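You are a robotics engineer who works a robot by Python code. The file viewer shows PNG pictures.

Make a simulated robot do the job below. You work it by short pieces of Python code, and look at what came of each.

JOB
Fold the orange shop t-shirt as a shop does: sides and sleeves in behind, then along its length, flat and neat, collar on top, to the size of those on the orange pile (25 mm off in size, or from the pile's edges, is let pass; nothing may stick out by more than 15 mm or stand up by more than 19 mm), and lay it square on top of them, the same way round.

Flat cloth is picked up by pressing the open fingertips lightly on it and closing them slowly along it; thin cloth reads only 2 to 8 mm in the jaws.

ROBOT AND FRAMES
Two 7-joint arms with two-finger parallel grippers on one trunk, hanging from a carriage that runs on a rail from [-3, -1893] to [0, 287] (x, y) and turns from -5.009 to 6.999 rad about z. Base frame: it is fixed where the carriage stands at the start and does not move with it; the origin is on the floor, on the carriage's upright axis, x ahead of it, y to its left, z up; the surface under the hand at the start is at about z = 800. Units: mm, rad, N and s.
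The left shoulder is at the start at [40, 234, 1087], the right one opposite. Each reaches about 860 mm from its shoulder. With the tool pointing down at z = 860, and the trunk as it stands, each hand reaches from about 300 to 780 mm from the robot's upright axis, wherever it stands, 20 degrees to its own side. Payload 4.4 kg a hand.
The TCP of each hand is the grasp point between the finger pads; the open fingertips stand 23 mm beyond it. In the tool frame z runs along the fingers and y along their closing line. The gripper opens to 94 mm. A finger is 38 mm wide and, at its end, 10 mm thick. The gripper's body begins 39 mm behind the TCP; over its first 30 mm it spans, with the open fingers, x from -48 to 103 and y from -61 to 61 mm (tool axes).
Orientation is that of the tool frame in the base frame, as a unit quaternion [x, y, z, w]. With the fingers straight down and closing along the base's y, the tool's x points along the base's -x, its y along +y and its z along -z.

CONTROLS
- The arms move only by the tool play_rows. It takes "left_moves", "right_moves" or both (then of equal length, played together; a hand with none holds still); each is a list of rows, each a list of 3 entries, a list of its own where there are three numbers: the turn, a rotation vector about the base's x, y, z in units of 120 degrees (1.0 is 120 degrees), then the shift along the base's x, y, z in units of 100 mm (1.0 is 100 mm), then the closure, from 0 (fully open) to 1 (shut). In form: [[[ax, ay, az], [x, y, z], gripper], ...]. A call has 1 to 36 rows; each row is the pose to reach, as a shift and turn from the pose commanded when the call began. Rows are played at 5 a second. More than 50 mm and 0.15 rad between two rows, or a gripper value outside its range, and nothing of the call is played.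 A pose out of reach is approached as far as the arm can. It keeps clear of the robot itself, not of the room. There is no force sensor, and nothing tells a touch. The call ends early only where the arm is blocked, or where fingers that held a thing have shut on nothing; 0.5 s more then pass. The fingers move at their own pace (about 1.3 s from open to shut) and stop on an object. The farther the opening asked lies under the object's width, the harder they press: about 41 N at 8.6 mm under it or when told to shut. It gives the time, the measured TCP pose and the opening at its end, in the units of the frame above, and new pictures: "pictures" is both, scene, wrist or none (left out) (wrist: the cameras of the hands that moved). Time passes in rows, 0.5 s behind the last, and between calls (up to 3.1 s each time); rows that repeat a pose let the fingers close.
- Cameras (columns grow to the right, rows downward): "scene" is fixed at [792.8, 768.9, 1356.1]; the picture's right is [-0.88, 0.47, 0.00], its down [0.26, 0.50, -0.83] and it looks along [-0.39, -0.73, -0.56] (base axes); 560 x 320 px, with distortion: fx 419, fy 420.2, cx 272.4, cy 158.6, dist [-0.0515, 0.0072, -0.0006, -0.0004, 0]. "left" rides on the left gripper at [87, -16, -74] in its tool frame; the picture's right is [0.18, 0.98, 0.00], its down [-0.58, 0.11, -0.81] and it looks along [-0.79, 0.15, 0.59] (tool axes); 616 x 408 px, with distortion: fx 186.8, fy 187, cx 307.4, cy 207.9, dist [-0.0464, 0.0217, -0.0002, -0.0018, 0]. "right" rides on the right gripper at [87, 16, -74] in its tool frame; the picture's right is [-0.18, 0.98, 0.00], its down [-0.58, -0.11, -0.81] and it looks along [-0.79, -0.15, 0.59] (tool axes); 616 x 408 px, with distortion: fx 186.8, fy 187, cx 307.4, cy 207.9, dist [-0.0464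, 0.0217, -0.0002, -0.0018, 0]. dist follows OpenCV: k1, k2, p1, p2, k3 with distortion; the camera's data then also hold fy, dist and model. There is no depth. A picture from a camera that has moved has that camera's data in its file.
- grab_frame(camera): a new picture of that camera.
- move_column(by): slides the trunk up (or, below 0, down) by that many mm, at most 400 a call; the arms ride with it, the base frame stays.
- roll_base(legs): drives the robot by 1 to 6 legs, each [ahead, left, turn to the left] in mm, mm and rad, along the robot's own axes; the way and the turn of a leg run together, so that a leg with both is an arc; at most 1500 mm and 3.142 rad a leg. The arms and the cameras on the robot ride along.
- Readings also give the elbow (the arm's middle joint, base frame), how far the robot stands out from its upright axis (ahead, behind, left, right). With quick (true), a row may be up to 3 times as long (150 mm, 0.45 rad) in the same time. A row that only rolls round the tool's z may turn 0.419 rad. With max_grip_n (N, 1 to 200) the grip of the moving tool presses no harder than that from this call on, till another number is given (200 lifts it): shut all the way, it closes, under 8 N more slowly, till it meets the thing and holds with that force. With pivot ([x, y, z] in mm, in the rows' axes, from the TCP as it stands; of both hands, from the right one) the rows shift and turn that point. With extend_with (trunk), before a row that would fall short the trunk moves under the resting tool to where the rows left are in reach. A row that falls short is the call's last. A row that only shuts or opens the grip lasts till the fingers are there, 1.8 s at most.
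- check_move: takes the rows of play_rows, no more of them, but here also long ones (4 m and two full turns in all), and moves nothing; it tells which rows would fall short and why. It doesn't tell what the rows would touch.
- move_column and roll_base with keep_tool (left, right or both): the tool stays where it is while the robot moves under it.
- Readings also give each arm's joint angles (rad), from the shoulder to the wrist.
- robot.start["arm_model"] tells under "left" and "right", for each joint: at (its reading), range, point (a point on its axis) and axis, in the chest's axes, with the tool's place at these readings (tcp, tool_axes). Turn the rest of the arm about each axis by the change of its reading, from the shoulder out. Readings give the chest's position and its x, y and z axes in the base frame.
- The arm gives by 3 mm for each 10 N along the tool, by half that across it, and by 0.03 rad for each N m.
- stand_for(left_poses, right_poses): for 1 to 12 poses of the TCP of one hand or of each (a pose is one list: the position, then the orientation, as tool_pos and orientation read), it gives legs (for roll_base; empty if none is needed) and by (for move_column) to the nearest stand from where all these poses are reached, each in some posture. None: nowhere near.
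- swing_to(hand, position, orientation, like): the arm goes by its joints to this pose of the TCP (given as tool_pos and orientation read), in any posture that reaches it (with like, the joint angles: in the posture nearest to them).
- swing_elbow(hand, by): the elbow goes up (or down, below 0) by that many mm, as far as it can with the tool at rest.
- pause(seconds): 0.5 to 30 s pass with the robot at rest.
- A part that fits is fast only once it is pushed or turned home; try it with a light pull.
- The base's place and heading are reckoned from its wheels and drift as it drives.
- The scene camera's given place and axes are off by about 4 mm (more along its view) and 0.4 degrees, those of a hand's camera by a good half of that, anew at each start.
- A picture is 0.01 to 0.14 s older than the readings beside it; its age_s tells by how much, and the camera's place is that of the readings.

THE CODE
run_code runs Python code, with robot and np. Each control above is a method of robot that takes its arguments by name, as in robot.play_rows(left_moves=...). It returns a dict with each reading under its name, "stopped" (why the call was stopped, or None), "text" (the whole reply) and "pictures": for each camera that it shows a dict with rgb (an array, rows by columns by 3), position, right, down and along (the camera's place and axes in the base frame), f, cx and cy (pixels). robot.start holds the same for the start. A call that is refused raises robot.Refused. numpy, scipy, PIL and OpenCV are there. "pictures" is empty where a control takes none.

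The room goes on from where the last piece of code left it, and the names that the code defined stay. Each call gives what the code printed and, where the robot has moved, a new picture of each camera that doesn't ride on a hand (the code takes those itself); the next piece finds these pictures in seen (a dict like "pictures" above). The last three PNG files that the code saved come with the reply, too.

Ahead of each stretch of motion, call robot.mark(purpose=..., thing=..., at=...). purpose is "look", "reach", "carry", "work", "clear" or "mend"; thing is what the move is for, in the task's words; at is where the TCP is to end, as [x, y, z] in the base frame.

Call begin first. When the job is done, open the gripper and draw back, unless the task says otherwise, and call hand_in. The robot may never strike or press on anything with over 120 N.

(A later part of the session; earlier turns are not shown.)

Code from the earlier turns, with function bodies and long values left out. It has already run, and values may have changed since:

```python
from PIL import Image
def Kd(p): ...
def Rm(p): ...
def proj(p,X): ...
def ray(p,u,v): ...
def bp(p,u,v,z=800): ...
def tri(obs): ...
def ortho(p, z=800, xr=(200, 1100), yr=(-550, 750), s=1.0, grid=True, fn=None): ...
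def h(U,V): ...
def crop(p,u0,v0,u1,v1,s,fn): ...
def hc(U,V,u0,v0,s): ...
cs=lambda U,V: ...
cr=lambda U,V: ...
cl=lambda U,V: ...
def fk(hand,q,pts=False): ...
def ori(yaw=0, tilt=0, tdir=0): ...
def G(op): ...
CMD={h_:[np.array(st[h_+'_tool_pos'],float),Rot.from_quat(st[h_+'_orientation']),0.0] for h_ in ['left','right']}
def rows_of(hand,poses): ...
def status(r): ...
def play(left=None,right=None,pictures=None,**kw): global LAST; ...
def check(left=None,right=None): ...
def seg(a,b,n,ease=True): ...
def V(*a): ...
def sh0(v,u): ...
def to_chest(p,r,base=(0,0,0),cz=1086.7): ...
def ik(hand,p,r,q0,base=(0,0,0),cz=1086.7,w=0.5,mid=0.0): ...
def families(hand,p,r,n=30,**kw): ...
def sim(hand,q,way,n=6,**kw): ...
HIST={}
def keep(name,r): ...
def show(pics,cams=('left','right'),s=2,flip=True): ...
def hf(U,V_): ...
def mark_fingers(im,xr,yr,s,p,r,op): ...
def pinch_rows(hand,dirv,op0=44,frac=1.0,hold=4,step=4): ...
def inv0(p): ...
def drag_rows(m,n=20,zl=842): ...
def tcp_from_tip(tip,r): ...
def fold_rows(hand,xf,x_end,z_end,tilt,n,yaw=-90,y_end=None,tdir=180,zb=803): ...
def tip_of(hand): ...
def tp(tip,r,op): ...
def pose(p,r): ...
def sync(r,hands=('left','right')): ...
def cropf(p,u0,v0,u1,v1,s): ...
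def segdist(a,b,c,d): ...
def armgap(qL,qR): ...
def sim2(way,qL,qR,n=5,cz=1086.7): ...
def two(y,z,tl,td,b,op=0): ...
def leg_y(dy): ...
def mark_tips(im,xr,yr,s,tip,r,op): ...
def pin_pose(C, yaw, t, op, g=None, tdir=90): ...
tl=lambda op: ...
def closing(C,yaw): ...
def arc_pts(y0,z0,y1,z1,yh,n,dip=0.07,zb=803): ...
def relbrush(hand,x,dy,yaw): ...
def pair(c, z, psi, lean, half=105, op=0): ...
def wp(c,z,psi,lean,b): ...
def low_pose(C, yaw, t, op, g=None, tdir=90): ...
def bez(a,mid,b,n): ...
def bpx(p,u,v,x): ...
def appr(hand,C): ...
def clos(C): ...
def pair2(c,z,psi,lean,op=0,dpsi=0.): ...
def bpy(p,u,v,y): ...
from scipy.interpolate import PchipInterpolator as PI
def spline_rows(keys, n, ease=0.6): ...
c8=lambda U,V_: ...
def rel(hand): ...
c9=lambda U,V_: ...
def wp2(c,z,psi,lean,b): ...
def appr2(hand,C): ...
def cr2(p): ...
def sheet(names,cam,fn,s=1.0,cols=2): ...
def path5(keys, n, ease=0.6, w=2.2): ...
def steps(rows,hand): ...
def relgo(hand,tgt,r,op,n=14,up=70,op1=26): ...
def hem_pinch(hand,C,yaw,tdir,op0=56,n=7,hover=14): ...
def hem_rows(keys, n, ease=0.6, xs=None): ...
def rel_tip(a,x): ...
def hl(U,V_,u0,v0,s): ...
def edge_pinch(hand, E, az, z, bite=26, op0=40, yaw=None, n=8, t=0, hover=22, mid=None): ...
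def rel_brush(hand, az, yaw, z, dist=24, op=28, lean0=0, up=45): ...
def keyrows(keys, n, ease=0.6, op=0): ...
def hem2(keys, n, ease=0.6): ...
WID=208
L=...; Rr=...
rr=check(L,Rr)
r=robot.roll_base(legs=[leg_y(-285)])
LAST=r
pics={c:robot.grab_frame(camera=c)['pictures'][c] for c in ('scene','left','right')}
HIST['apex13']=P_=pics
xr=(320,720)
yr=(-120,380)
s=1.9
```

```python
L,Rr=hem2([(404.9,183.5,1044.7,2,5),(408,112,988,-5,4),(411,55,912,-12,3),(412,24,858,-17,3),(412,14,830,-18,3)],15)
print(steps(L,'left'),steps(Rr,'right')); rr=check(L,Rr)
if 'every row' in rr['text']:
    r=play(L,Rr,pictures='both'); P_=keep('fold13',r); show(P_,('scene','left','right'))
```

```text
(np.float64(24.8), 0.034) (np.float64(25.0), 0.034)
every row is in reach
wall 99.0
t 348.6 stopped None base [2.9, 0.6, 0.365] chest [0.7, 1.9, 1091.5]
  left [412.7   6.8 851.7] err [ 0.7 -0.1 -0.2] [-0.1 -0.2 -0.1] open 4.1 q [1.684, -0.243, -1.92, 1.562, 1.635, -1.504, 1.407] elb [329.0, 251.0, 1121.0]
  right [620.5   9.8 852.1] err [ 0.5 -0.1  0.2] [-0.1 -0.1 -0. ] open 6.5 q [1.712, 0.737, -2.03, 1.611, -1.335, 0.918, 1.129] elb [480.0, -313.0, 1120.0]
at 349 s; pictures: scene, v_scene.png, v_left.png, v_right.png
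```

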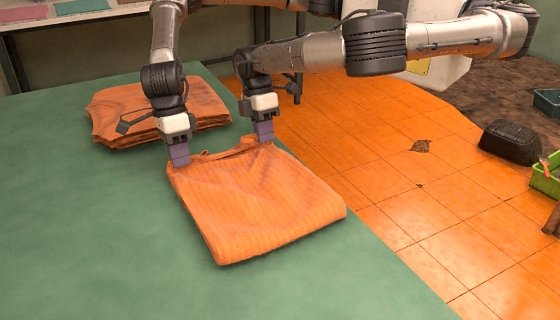

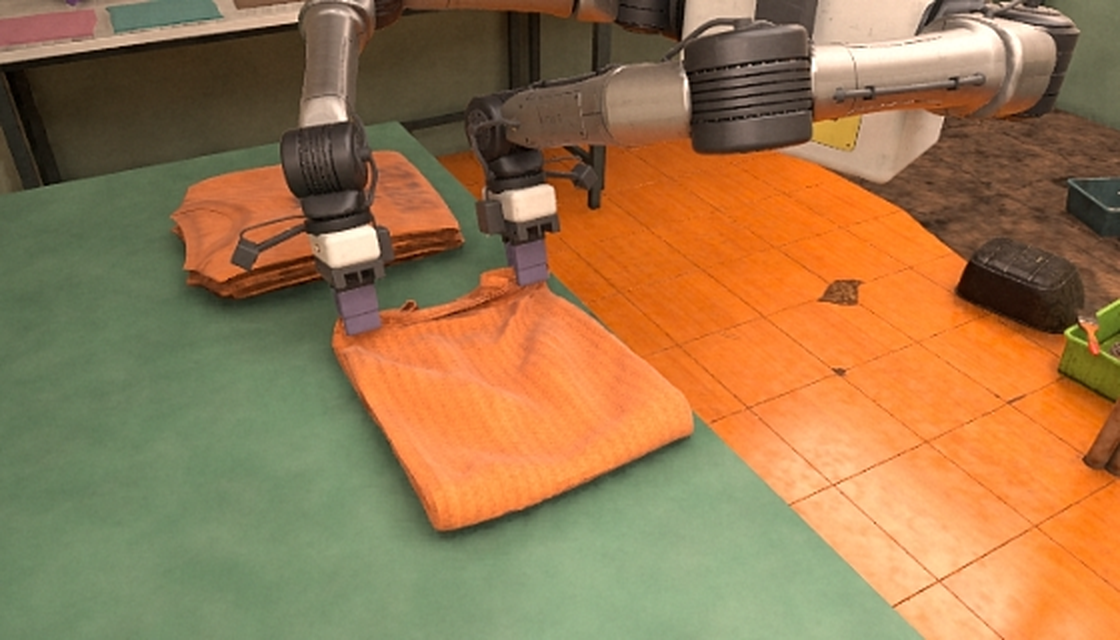

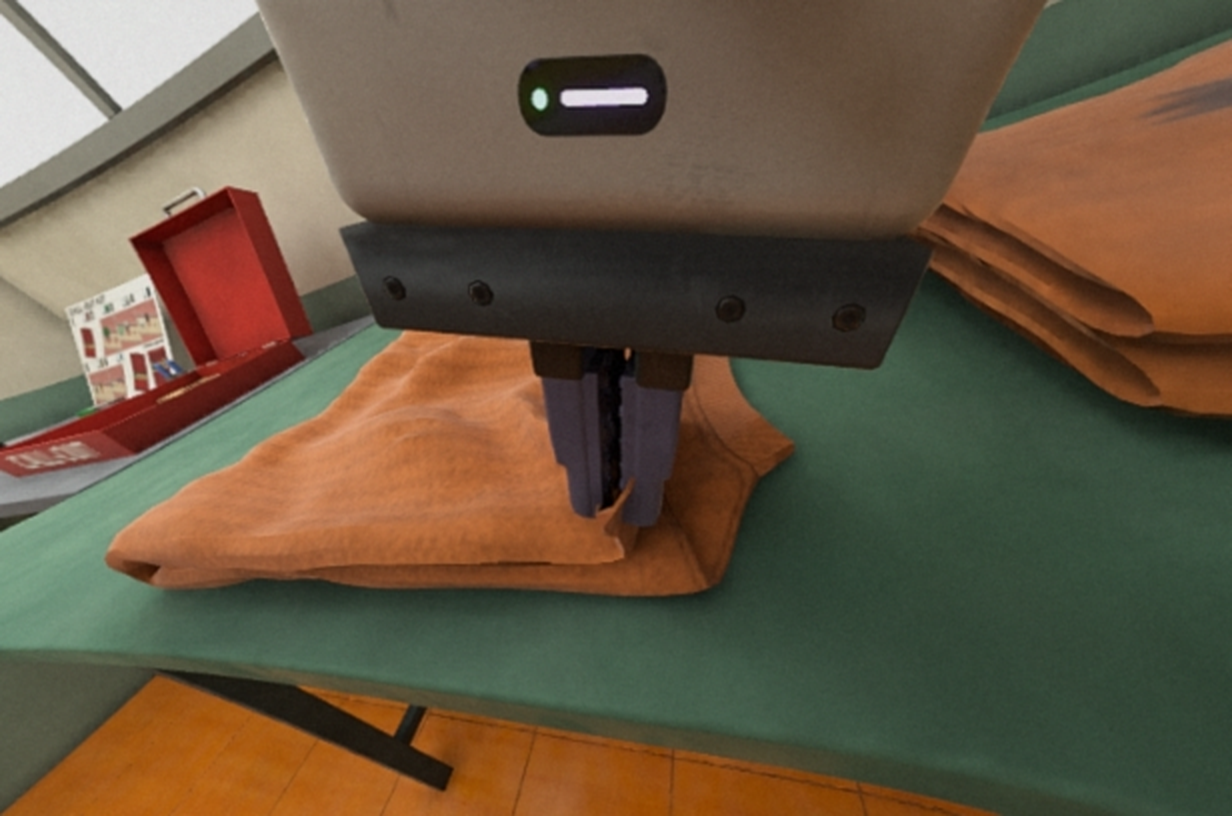

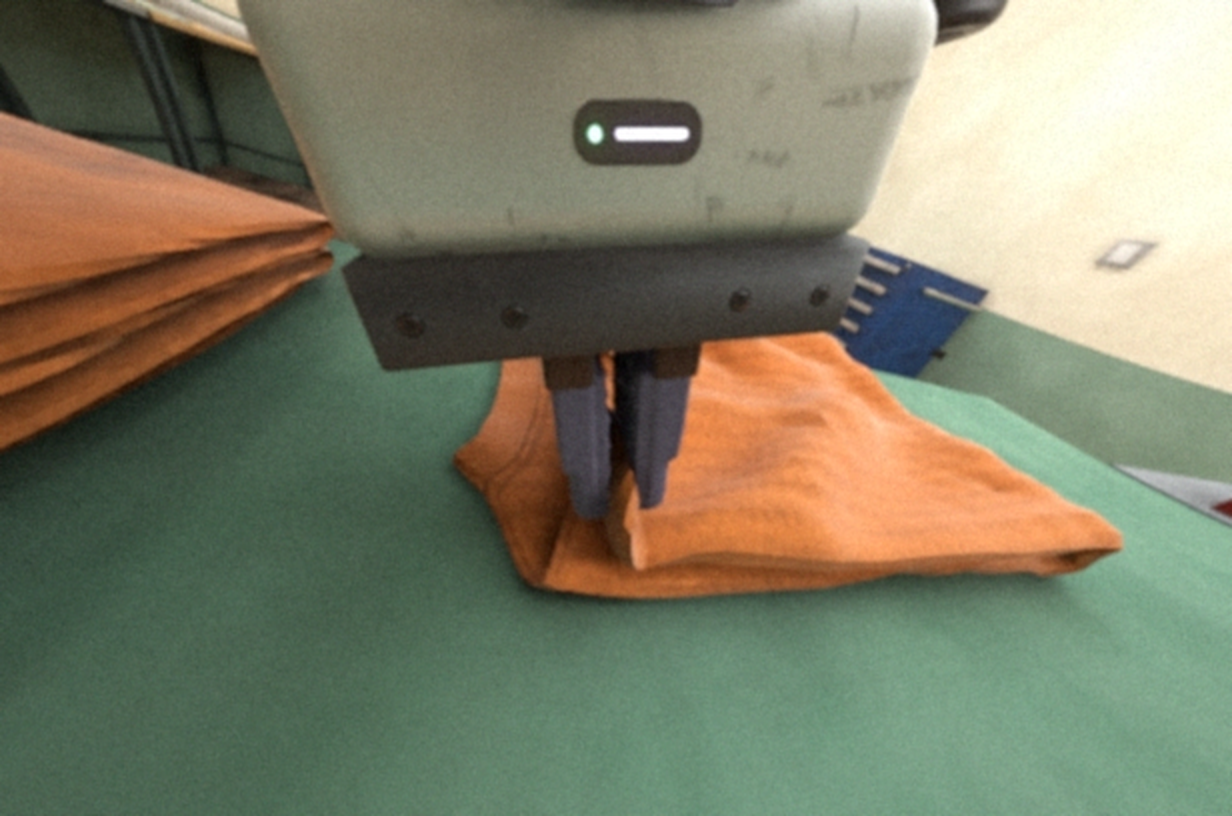

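```python
xr=(330,700);yr=(-80,360);s=2.1
Image.fromarray(np.hstack([ortho(P_['left'],815,xr,yr,s),ortho(P_['right'],815,xr,yr,s)])).save('a.png')
crop(P_['scene'],155,120,365,275,6,'b.png')
for cam,pts in (('left',[(107,555,822),(712,587,806),(793,446,803),(622,561,822)]),('right',[(1122,545,822),(535,586,806),(455,459,803),(638,568,822)])):
    print([bp(P_[cam],*hf(U,V_),z).round(0).tolist() for U,V_,z in pts])
```

```text
[[390.0, 332.0, 822.0], [386.0, -14.0, 806.0], [446.0, -47.0, 803.0], [384.0, 9.0, 822.0]]
[[637.0, 345.0, 822.0], [647.0, -6.0, 806.0], [593.0, -37.0, 803.0], [650.0, 21.0, 822.0]]
at 349 s; pictures: a.png, b.png
```

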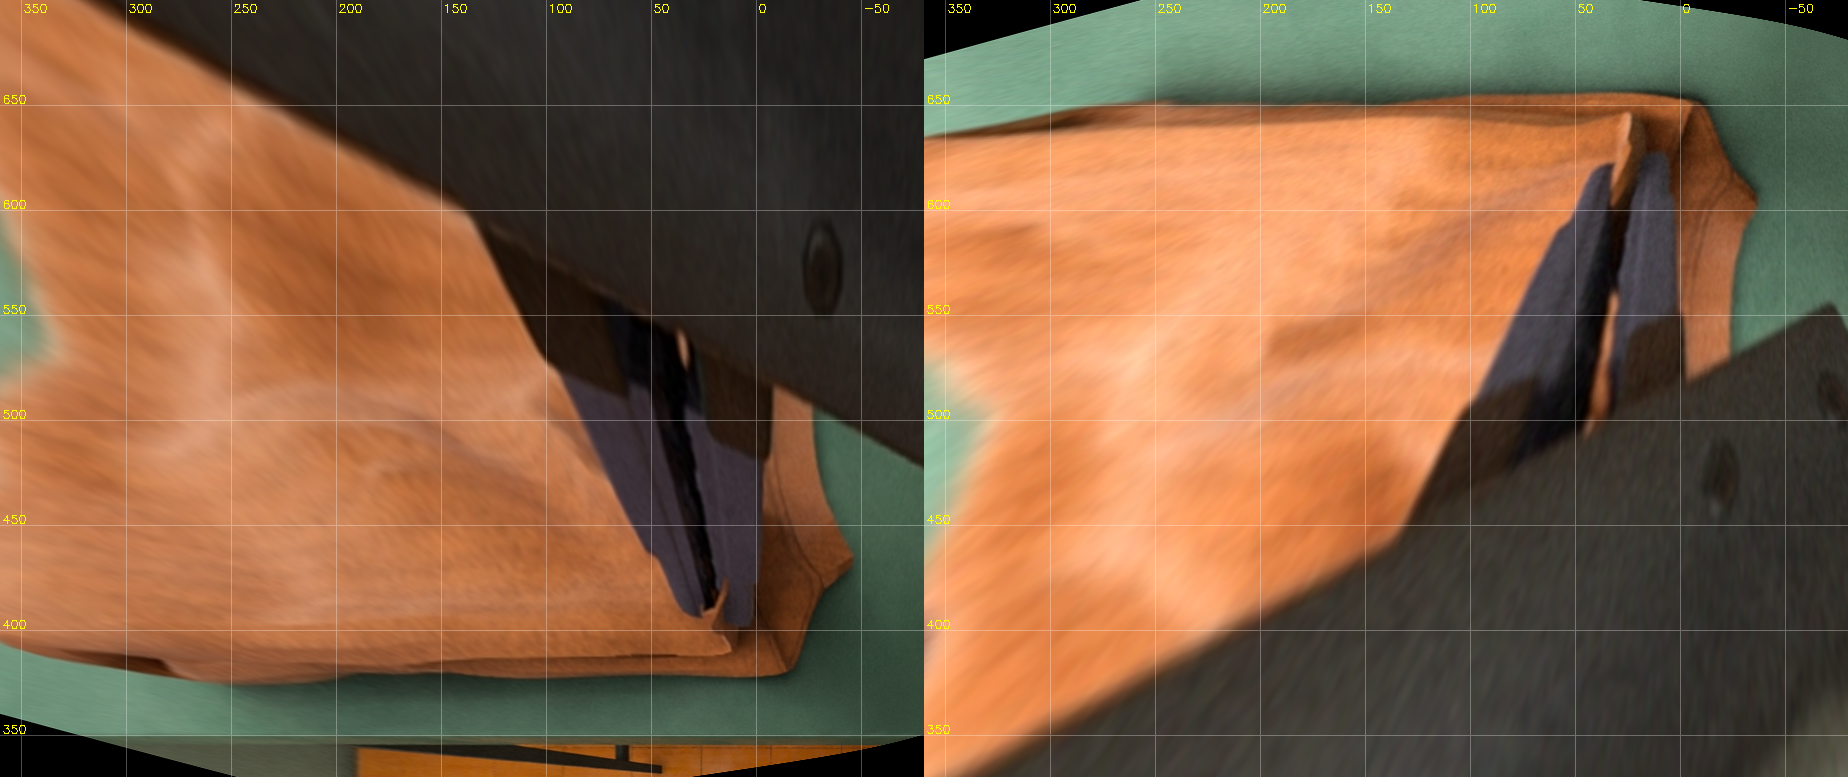

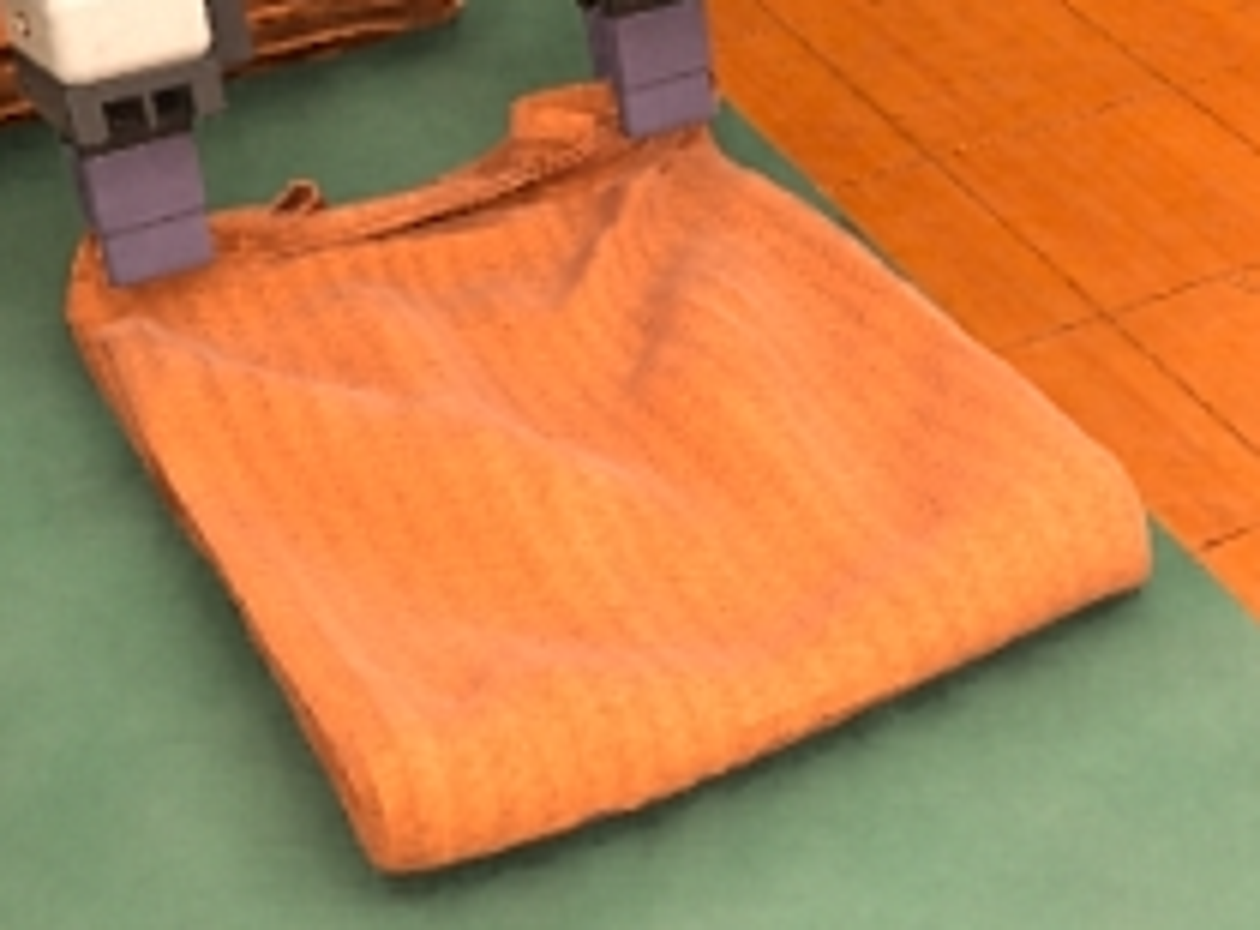

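```python
robot.mark(purpose='work',thing='hem of the orange t-shirt, let go and smoothed',at=[412,-20,885])
def rel_hem(hand,x,y,yaw):
    out=[]
    for dy,z,l,op in [(0,826,-16,0),(-5,824,-13,14),(-12,823,-10,28),(-15,821,-7,30),(-23,819,-4,30),(-32,817.5,-1,30),(-41,816.5,2,30),(-50,816,4,30),(-56,817,5,30),(-55,832,3,34),(-48,850,0,42),(-40,864,-3,50),(-35,870,-5,56),(-34,871,-5.6,56)]:
        out.append(tp(V(x,y+dy,z),ori(yaw,l,-90),op))
    return out
L=rel_hem('left',412,14,0); Rr=rel_hem('right',620,19,-180)
print(steps(L,'left'),steps(Rr,'right')); rr=check(L,Rr)
if 'every row' in rr['text']:
    r=play(L,Rr,pictures='both'); P_=keep('brush13',r); show(P_,('left','right'))
    crop(P_['scene'],155,120,365,275,6,'b.png')
```

```text
(np.float64(18.9), 0.052) (np.float64(18.9), 0.052)
every row is in reach
wall 68.0
t 351.9 stopped None base [2.9, 0.6, 0.365] chest [0.6, 1.9, 1091.1]
  left [412.7 -22.1 894.4] err [0.7 0.1 0.5] [ 0.  -0.3 -0. ] open 55.7 q [1.696, -0.192, -1.787, 1.599, 1.669, -1.424, 1.401] elb [327.0, 269.0, 1130.0]
  right [619.9 -16.9 893.8] err [-0.1  0.3 -0.1] [-0.1  0.  -0.1] open 56.4 q [1.85, 0.712, -2.096, 1.627, -1.328, 1.138, 1.175] elb [476.0, -307.0, 1159.0]
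at 352 s; pictures: scene, v_left.png, v_right.png, b.png
```

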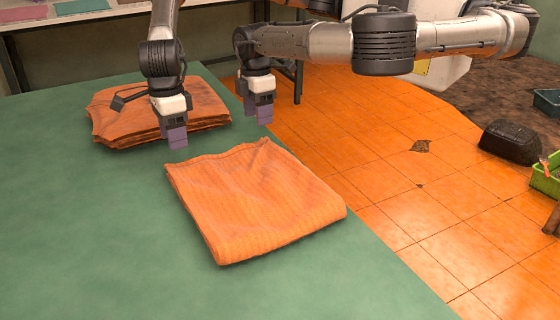

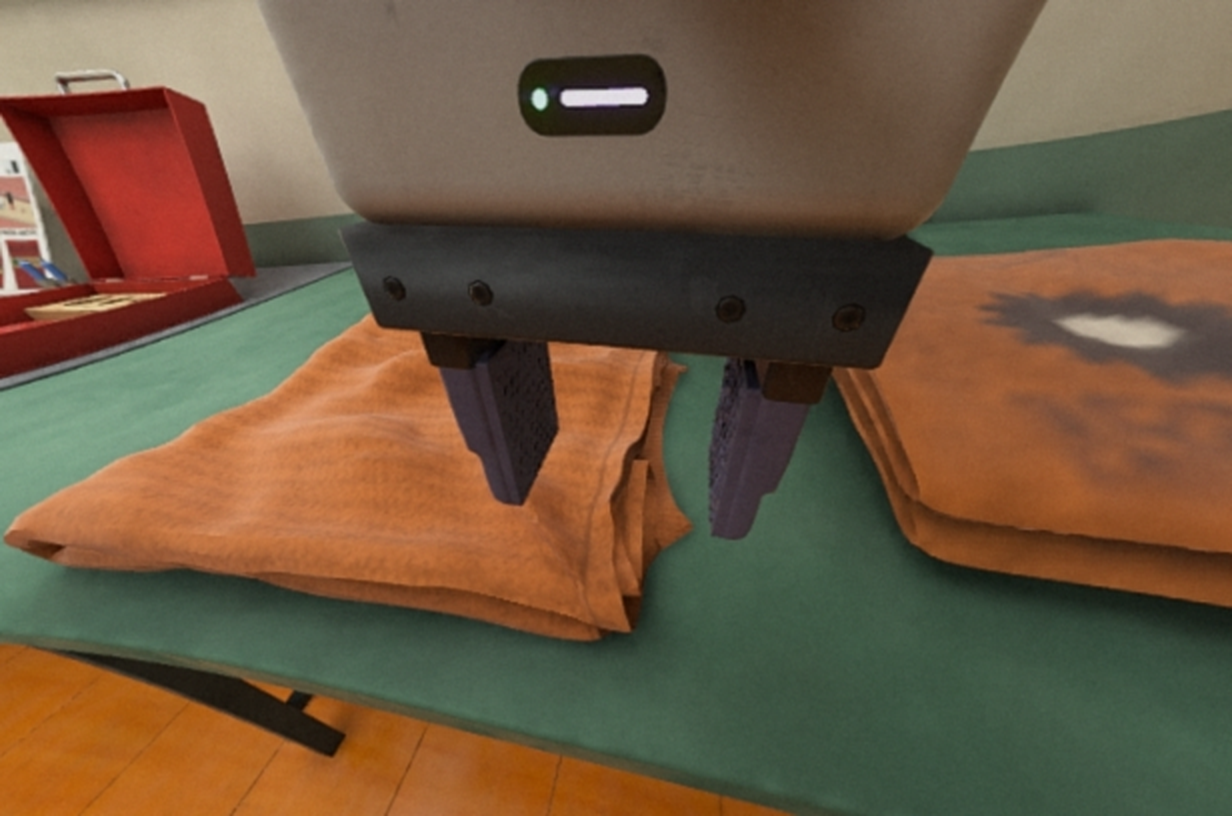

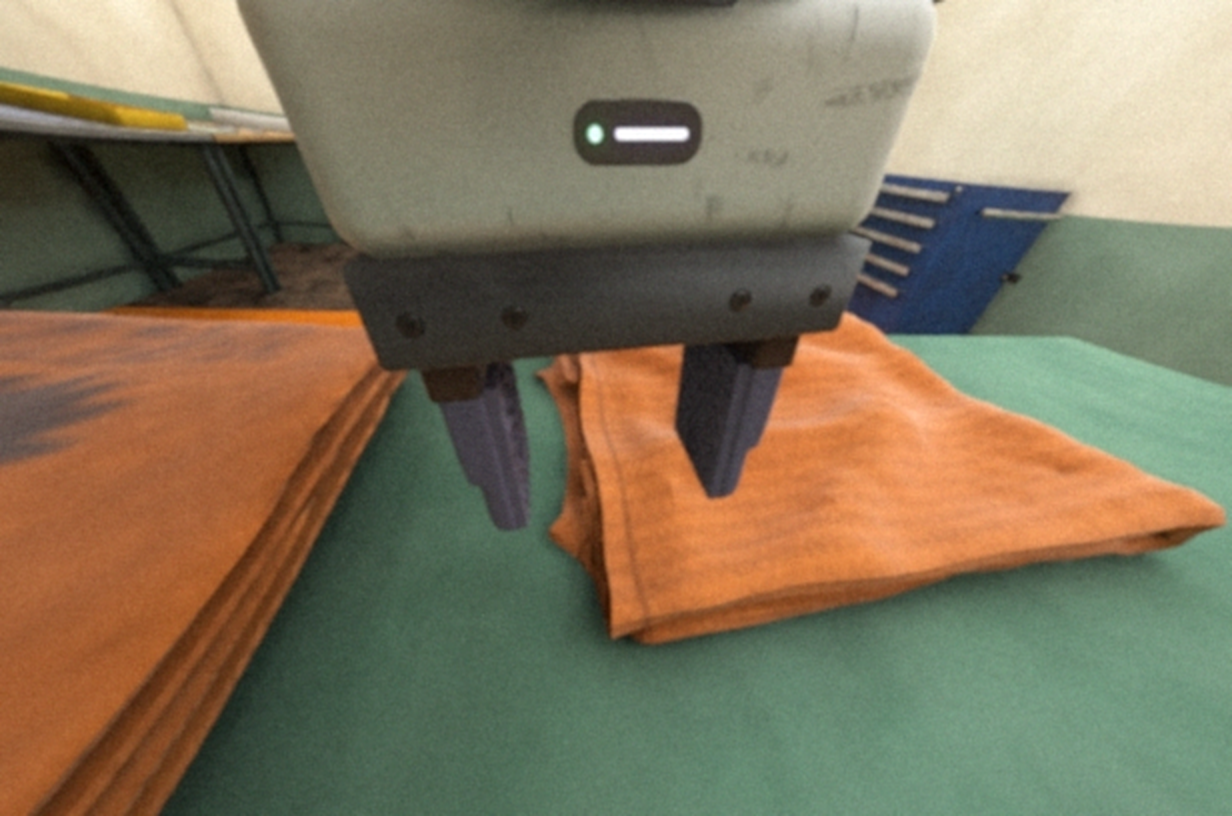

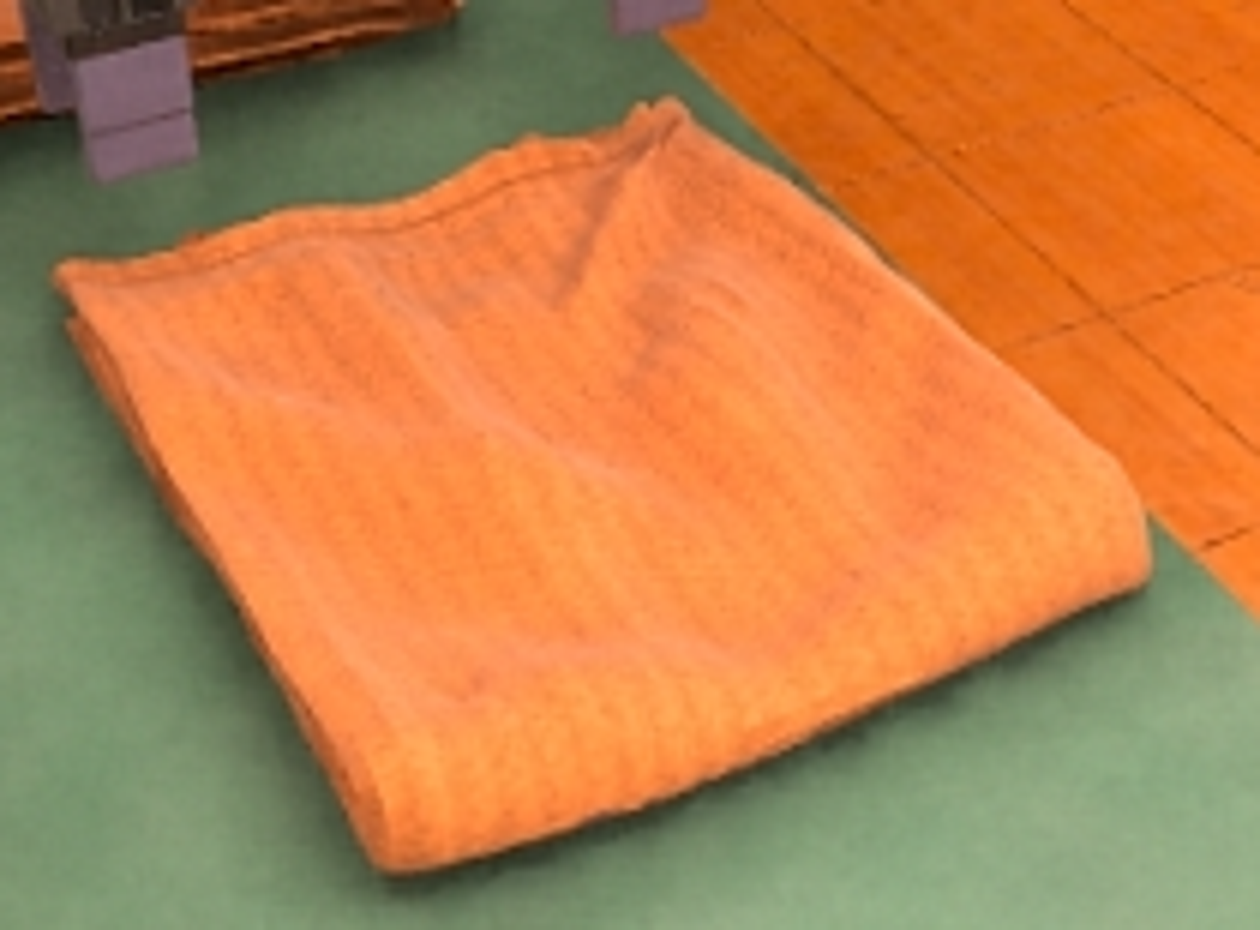

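```python
xr=(330,700);yr=(-100,360);s=2.0
a=ortho(P_['left'],812,xr,yr,s);b=ortho(P_['right'],812,xr,yr,s)
Image.fromarray(np.hstack([a,b])).save('a.png')
Image.fromarray(np.hstack([cropf(P_['left'],270,200,360,330,7),cropf(P_['right'],255,200,345,330,7)])).save('b.png')
for cam,pts in (('left',[(631,631,818),(598,639,806),(692,527,803),(648,461,815)]),('right',[(612,637,820),(640,642,806),(550,533,803)])):
    print([bp(P_[cam],*hf(U,V_),z).round(0).tolist() for U,V_,z in pts])
ps=P_['scene']
for k,o in {'near hem':[(P_['left'],*hf(631,631)),(ps,*hc(672,98,155,120,6))],'far hem':[(P_['right'],*hf(612,637)),(ps,*hc(55,268,155,120,6))],'far sh':[(P_['right'],*hf(640,642)),(ps,*hc(68,322,155,120,6))]}.items():
    X,e=tri(o); print(k,X.round(1),e)
Image.fromarray(ortho(ps,815,xr,yr,s)).save('c.png')
```

```text
[[385.0, -26.0, 818.0], [385.0, -11.0, 806.0], [444.0, -47.0, 803.0], [476.0, -21.0, 815.0]]
[[651.0, -17.0, 820.0], [650.0, -4.0, 806.0], [594.0, -36.0, 803.0]]
near hem [387.1 -27.  818. ] [array([-2.5,  3.3]), array([1.1, 0.3])]
far hem [652.5 -17.6 824.8] [array([0.2, 1.2]), array([-0.3,  0.2])]
far sh [651.9  -4.8 809.4] [array([-0.3, -1.5]), array([ 0.4, -0.2])]
at 352 s; pictures: a.png, b.png, c.png
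```

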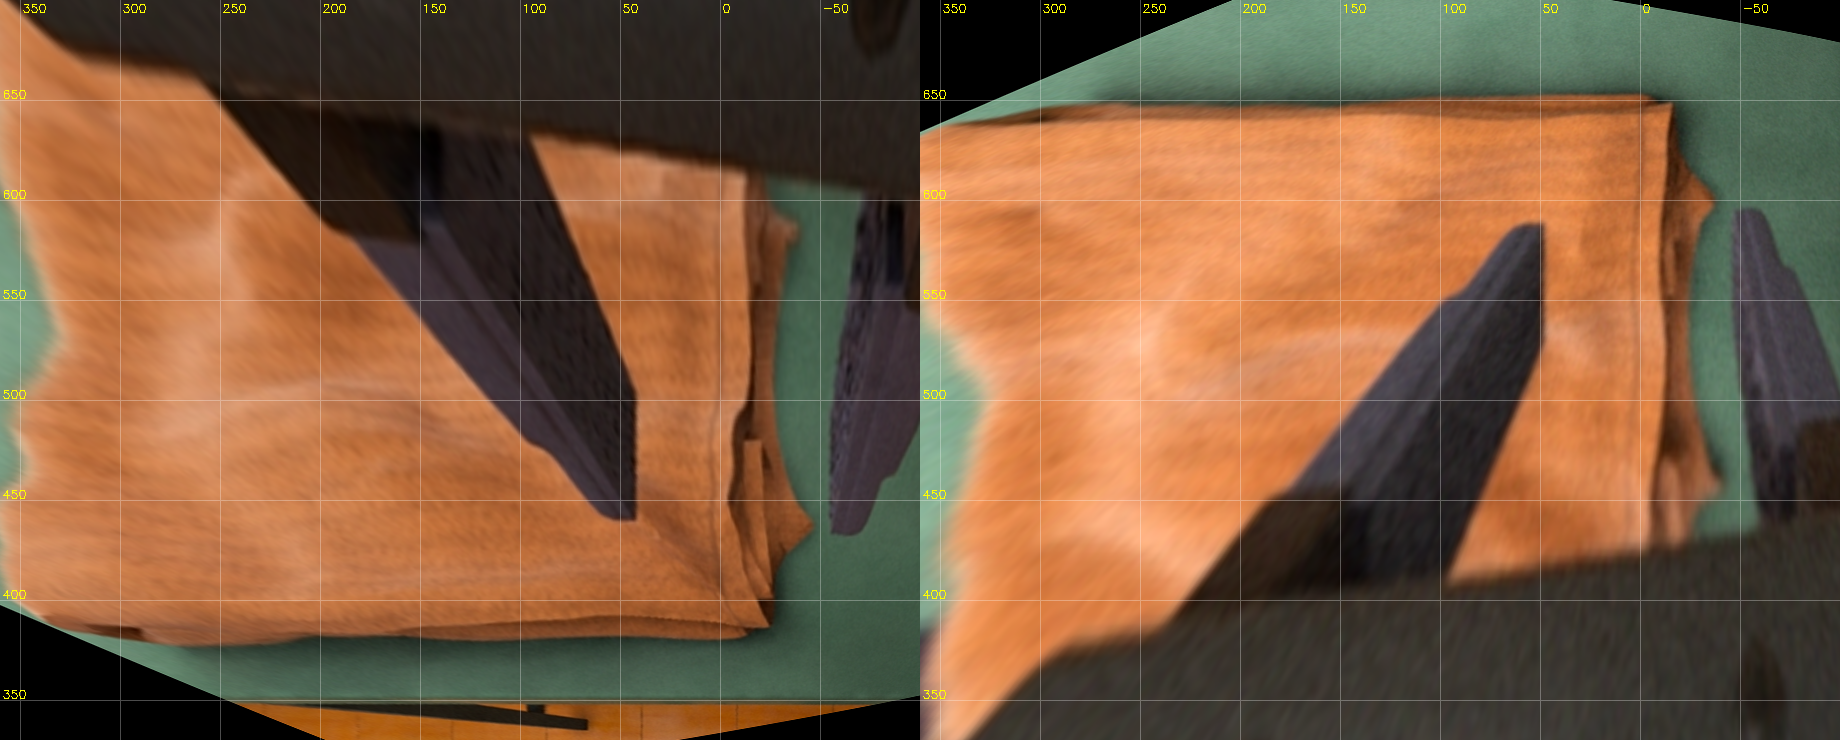

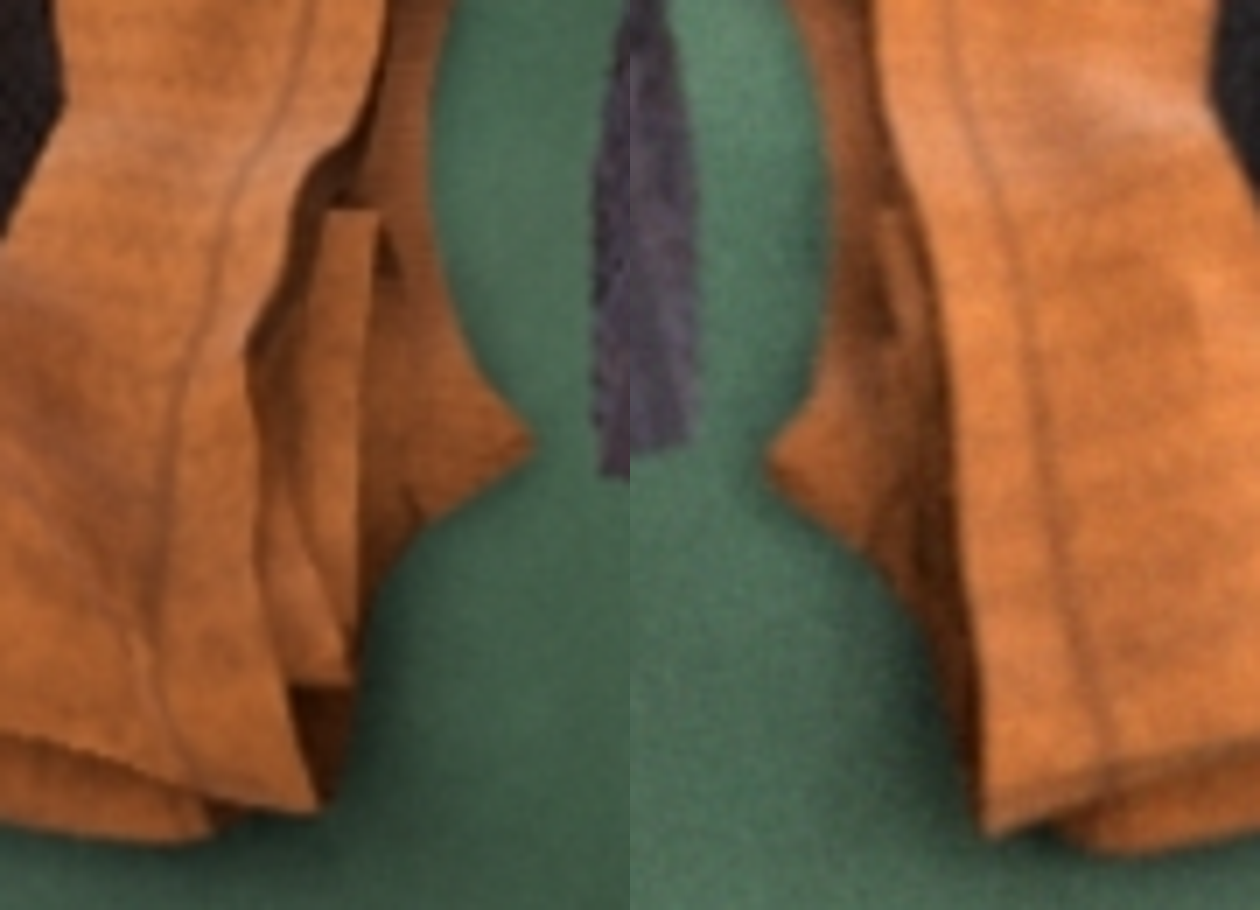

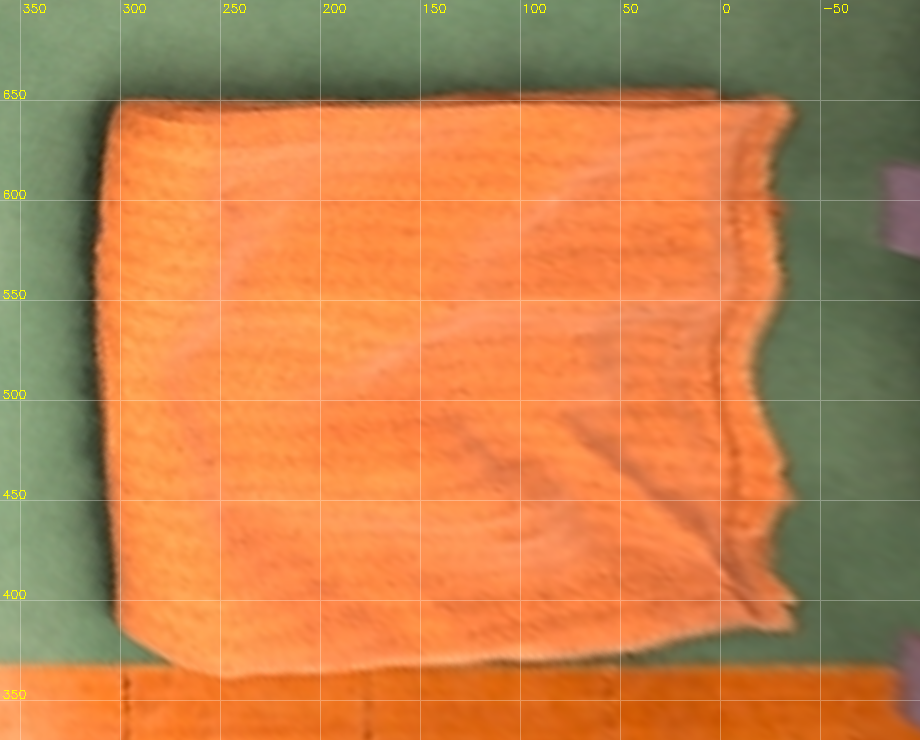

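```python
tk=lambda op: min(27,np.degrees(np.arcsin(min(1,10.0/(op+10)))))
def thick_pinch(hand,C,yaw,op0=68,n=5):
    P=lambda dz,op,g=None,t=None: pin_pose(np.array(C)+V(0,0,dz),yaw,tk(op) if t is None else t,op,g,tdir=90)
    a=seg(CMD[hand],P(22,op0),n)
    a+=seg(a[-1],P(0,op0),4)
    for op in range(op0-4,19,-4): a.append(P(0,op))
    for op,t in ((15,23),(11,26),(9,27),(8,27),(8,27)): a.append(P(0,op,1.0,t))
    return a
robot.mark(purpose='reach',thing='folded orange t-shirt, by the corners of its open end',at=[408,12,827])
L=thick_pinch('left',V(408,25,808.5),0); Rr=thick_pinch('right',V(626.5,30,808.5),-180)
# lowest corner of the outer finger along the way
print([round(min((p+q.apply([0,s*(94*(1-g)/2+10 if g<1 else 14),23]))[2] for s in (-1,1)),1) for p,q,g in L[7:]])
print(steps(L,'left'),steps(Rr,'right')); rr=check(L,Rr)
if 'every row' in rr['text']:
    r=play(L,Rr,pictures='both'); P_=keep('pinch14',r); show(P_,('left','right'))
    crop(P_['scene'],155,120,365,275,6,'b.png')
```

```text
[np.float64(803.0), np.float64(798.5), np.float64(798.5), np.float64(798.5), np.float64(798.5), np.float64(798.5), np.float64(798.5), np.float64(798.5), np.float64(798.5), np.float64(798.5), np.float64(798.5), np.float64(798.5), np.float64(798.5), np.float64(798.5), np.float64(800.1), np.float64(800.0), np.float64(800.1), np.float64(800.3), np.float64(800.3)]
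(np.float64(11.5), 0.062) (np.float64(11.6), 0.062)
every row is in reach
wall 136.9
t 357.2 stopped None base [2.9, 0.6, 0.365] chest [1.6, 1.3, 1092.4]
  left [410.5   8.9 831.1] err [ 2.5 -2.1  3.9] [-0.  -0.4  0.1] open 8.4 q [1.639, -0.312, -1.972, 1.496, 1.597, -1.621, 1.428] elb [330.0, 226.0, 1104.0]
  right [628.7  14.6 829.8] err [ 2.2 -1.4  2.6] [ 0.2  0.1 -0.3] open 7.4 q [1.599, 0.775, -1.955, 1.576, -1.288, 0.784, 1.016] elb [477.0, -325.0, 1089.0]
at 358 s; pictures: scene, v_left.png, v_right.png, b.png
```

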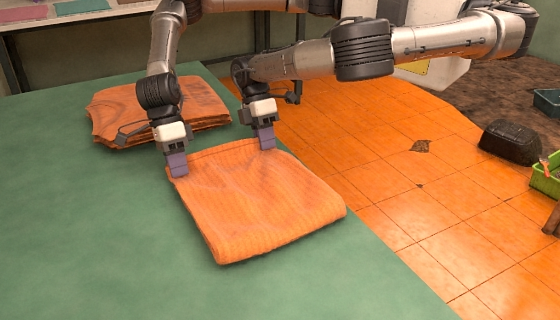

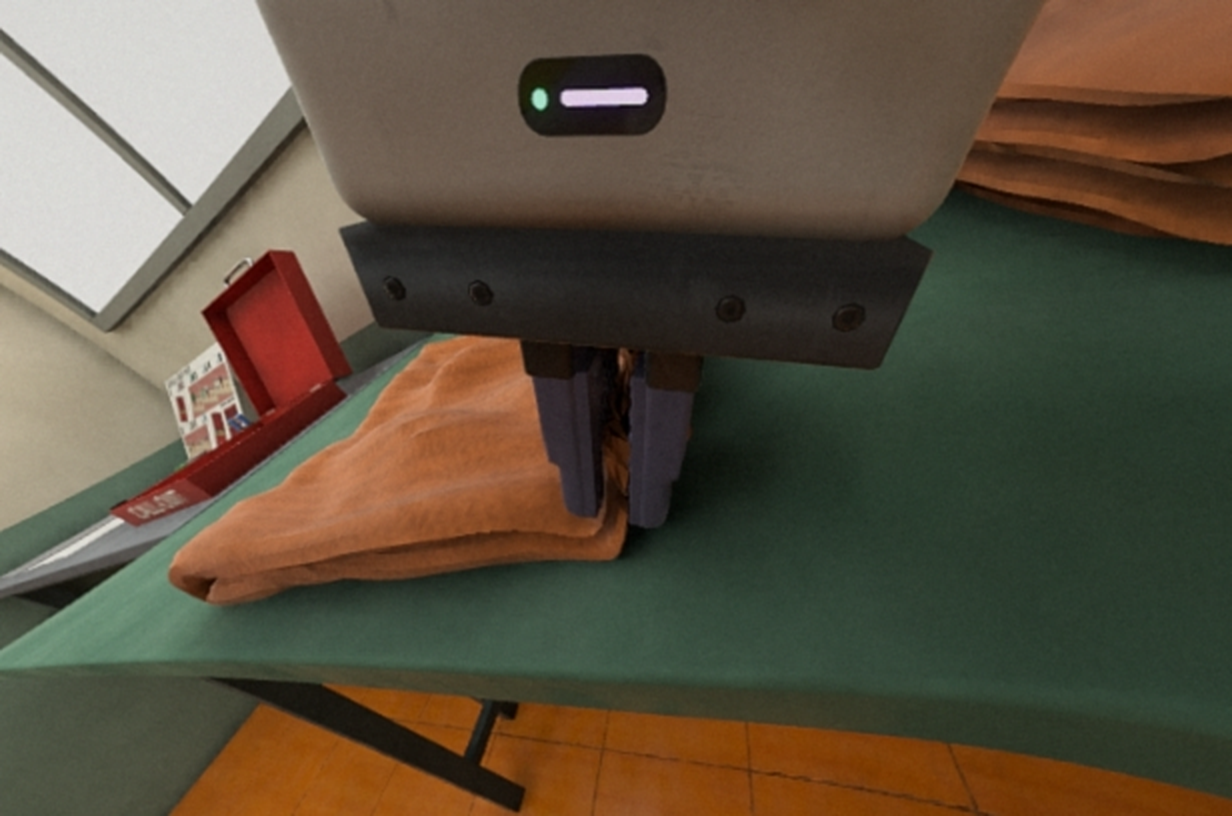

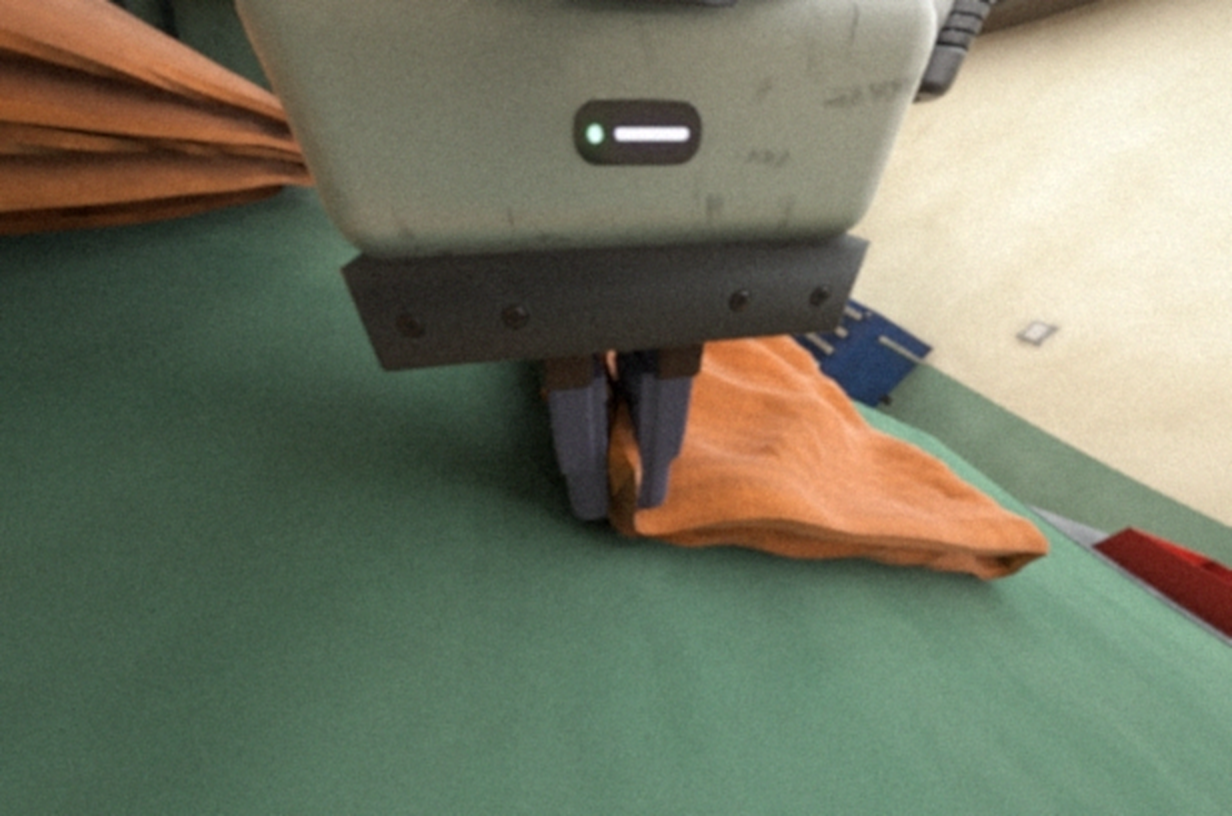

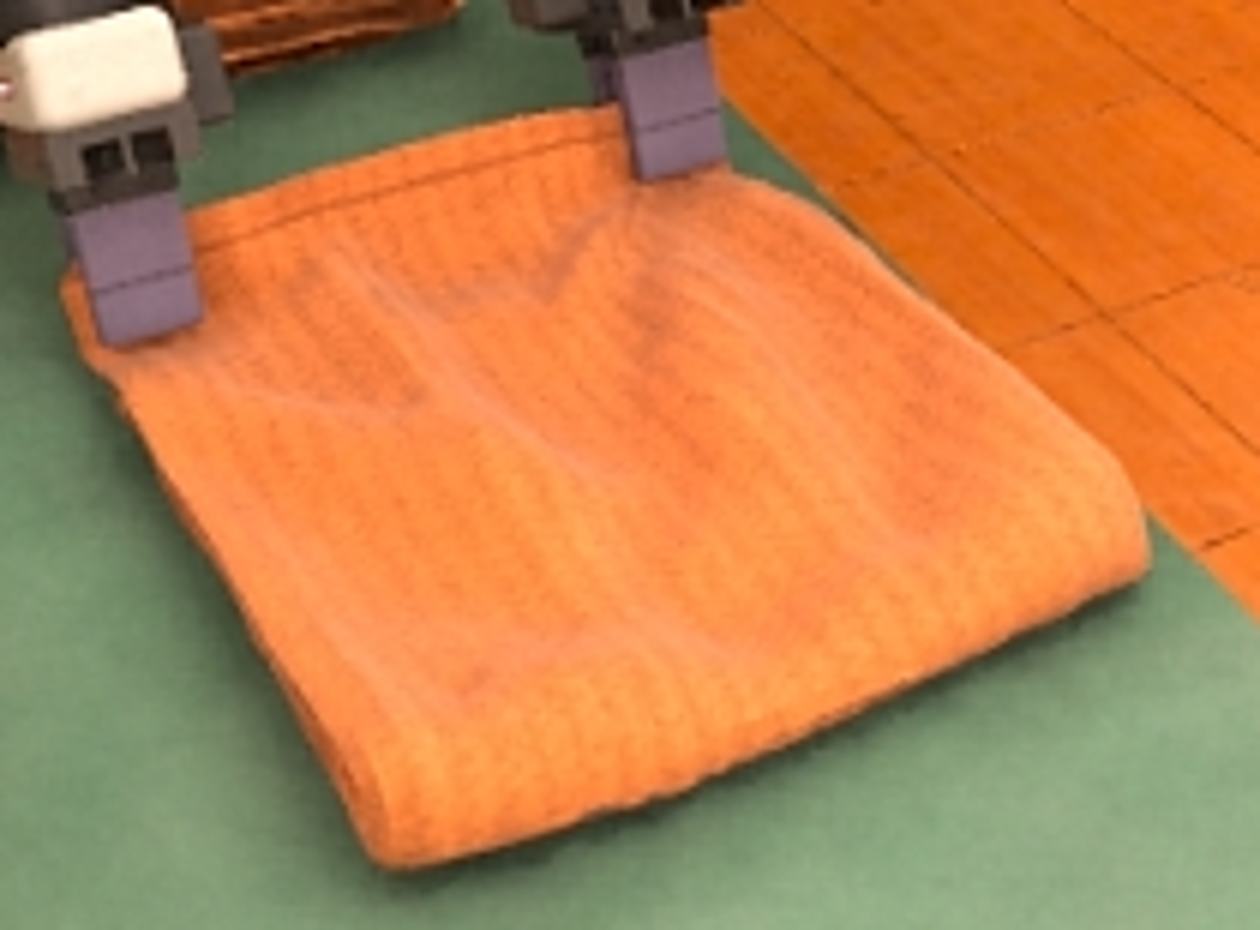

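```python
tL,tR=tip_of('left'),tip_of('right'); print(tL,tR)
HALF=np.linalg.norm((tL-tR)[:2])/2; DPSI=np.degrees(np.arctan2((tL-tR)[1],(tL-tR)[0]))%360-180; print(HALF,DPSI)
def pair3(c,z,psi,lean,op=0):
    d=V(np.cos(np.radians(psi+DPSI)),np.sin(np.radians(psi+DPSI)))
    return (tp(V(*(np.array(c)+HALF*d),z),ori(psi-180,lean,psi-90),op),tp(V(*(np.array(c)-HALF*d),z),ori(psi-360,lean,psi-90),op))
def path6(keys,n,ease=0.6,w=2.2):
    K=np.array(keys,float); dd=np.diff(K,axis=0); dl=np.sqrt((dd[:,:3]**2).sum(1)+(w*dd[:,3])**2)
    d=np.concatenate([[0],np.cumsum(dl)]); f=PI(d/d[-1],K); Lr=[];Rr=[]
    for i in range(1,n+1):
        s=i/n; s=(1-ease)*s+ease*(3*s*s-2*s**3); x,y,z,ps,l=f(s)
        a,b=pair3((x,y),z,ps,l); Lr.append(a);Rr.append(b)
    return Lr,Rr
c0=(tL+tR)/2
L1,R1=path6([(c0[0],c0[1],c0[2],180,27),(517,34,860,180,24),(517,85,950,180,18),(516,160,1045,180,12),(512,215,1130,180,8),(500,222,1175,172,6)],22)
L2,R2=path6([(500,222,1175,172,6),(460,200,1188,145,6),(420,165,1190,110,6)],14)
print(steps(L1+L2,'left'),steps(R1+R2,'right')); rr=check(L1+L2,R1+R2)
qL=np.array(LAST['left_joint angles']);qR=np.array(LAST['right_joint angles'])
w3=lambda c,z,psi,l,b:(*pair3(c,z,psi,l),b)
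b1=(0.7,1.9,0.365); b2=(0,-273,0)
qa=sim2([w3(c0[:2],c0[2],180,27,b1),w3((516,160),1045,180,12,b1),w3((500,222),1175,172,6,b1),w3((420,165),1190,110,6,b1)],qL,qR)
qa=sim2([w3((448,-271),1190,89,6,b2),w3((440,-271),1160,89,0,b2),w3((600,-274),1000,89,-8,b2),w3((680,-276),925,89,-5,b2),w3((716,-277),882,89,0,b2),w3((775,-277),878,89,20,b2)],*qa)
```

```text
[408.         21.4359739 806.684038 ] [626.5        26.4359739 806.684038 ]
109.27860037537084 1.3108874546323932
(np.float64(25.9), 0.101) (np.float64(25.9), 0.101)
every row is in reach
L [ 2.02  0.23 -1.68  1.79  1.91 -1.66  1.16] R [ 1.91  0.33 -1.78  1.19 -1.16  1.41  1.19] gap 193 err 0.0
L [ 2.22  0.43 -1.64  1.69  2.11 -1.78  0.77] R [ 2.06  0.02 -1.76  0.69 -1.08  1.74  1.19] gap 193 err 0.0
L [ 2.19  0.55 -1.55  1.74  2.06 -1.77 -0.34] R [ 2.46  0.5  -1.92  1.73 -0.9   1.54  2.69] gap 189 err 0.0
L [ 2.2   0.56 -1.64  1.78  2.15 -1.72 -0.34] R [ 2.41  0.5  -1.94  1.77 -0.85  1.54  2.7 ] gap 219 err 0.0
L [ 1.86  0.35 -1.8   1.24  1.97 -1.64 -0.73] R [ 1.98  0.31 -2.03  1.24 -0.99  1.51  2.38] gap 219 err 0.0
L [ 1.68  0.17 -1.79  0.81  1.84 -1.58 -0.97] R [ 1.75  0.16 -1.97  0.81 -1.13  1.51  2.17] gap 219 err 0.0
L [ 1.58  0.08 -1.72  0.59  1.7  -1.5  -1.09] R [ 1.63  0.09 -1.89  0.6  -1.27  1.44  2.07] gap 219 err 0.0
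L [ 1.55  0.11 -1.67  0.64  1.46 -1.19 -1.02] R [ 1.6   0.11 -1.84  0.64 -1.53  1.14  2.16] gap 219 err 0.0
at 358 s; pictures: scene
```

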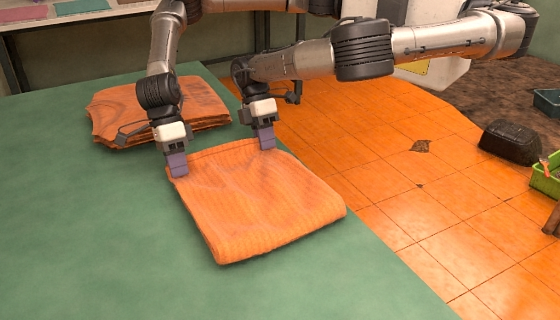

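```python
robot.mark(purpose='carry',thing='folded orange t-shirt, onto the orange pile',at=[716,-168,905])
La,Ra=path6([(c0[0],c0[1],c0[2],180,27),(517,34,860,180,24),(517,72,935,180,19)],8)
r=play(La,Ra,pictures='both'); P_=keep('lift14',r); show(P_,('scene','left','right'))
```

```text
wall 84.4
t 359.7 stopped None base [2.9, 0.6, 0.365] chest [0.5, 1.8, 1090.8]
  left [407.9  61.8 957.3] err [ 0.1 -0.2  0.6] [ 0.3  0.1 -0.1] open 7.7 q [1.812, -0.061, -1.747, 1.71, 1.719, -1.682, 1.363] elb [312.0, 314.0, 1174.0]
  right [626.4  67.  956.8] err [ 0.1 -0.   0.1] [ 0.2  0.1 -0.1] open 7.2 q [1.84, 0.627, -1.939, 1.527, -1.204, 1.068, 1.157] elb [483.0, -275.0, 1165.0]
at 361 s; pictures: scene, v_scene.png, v_left.png, v_right.png
```

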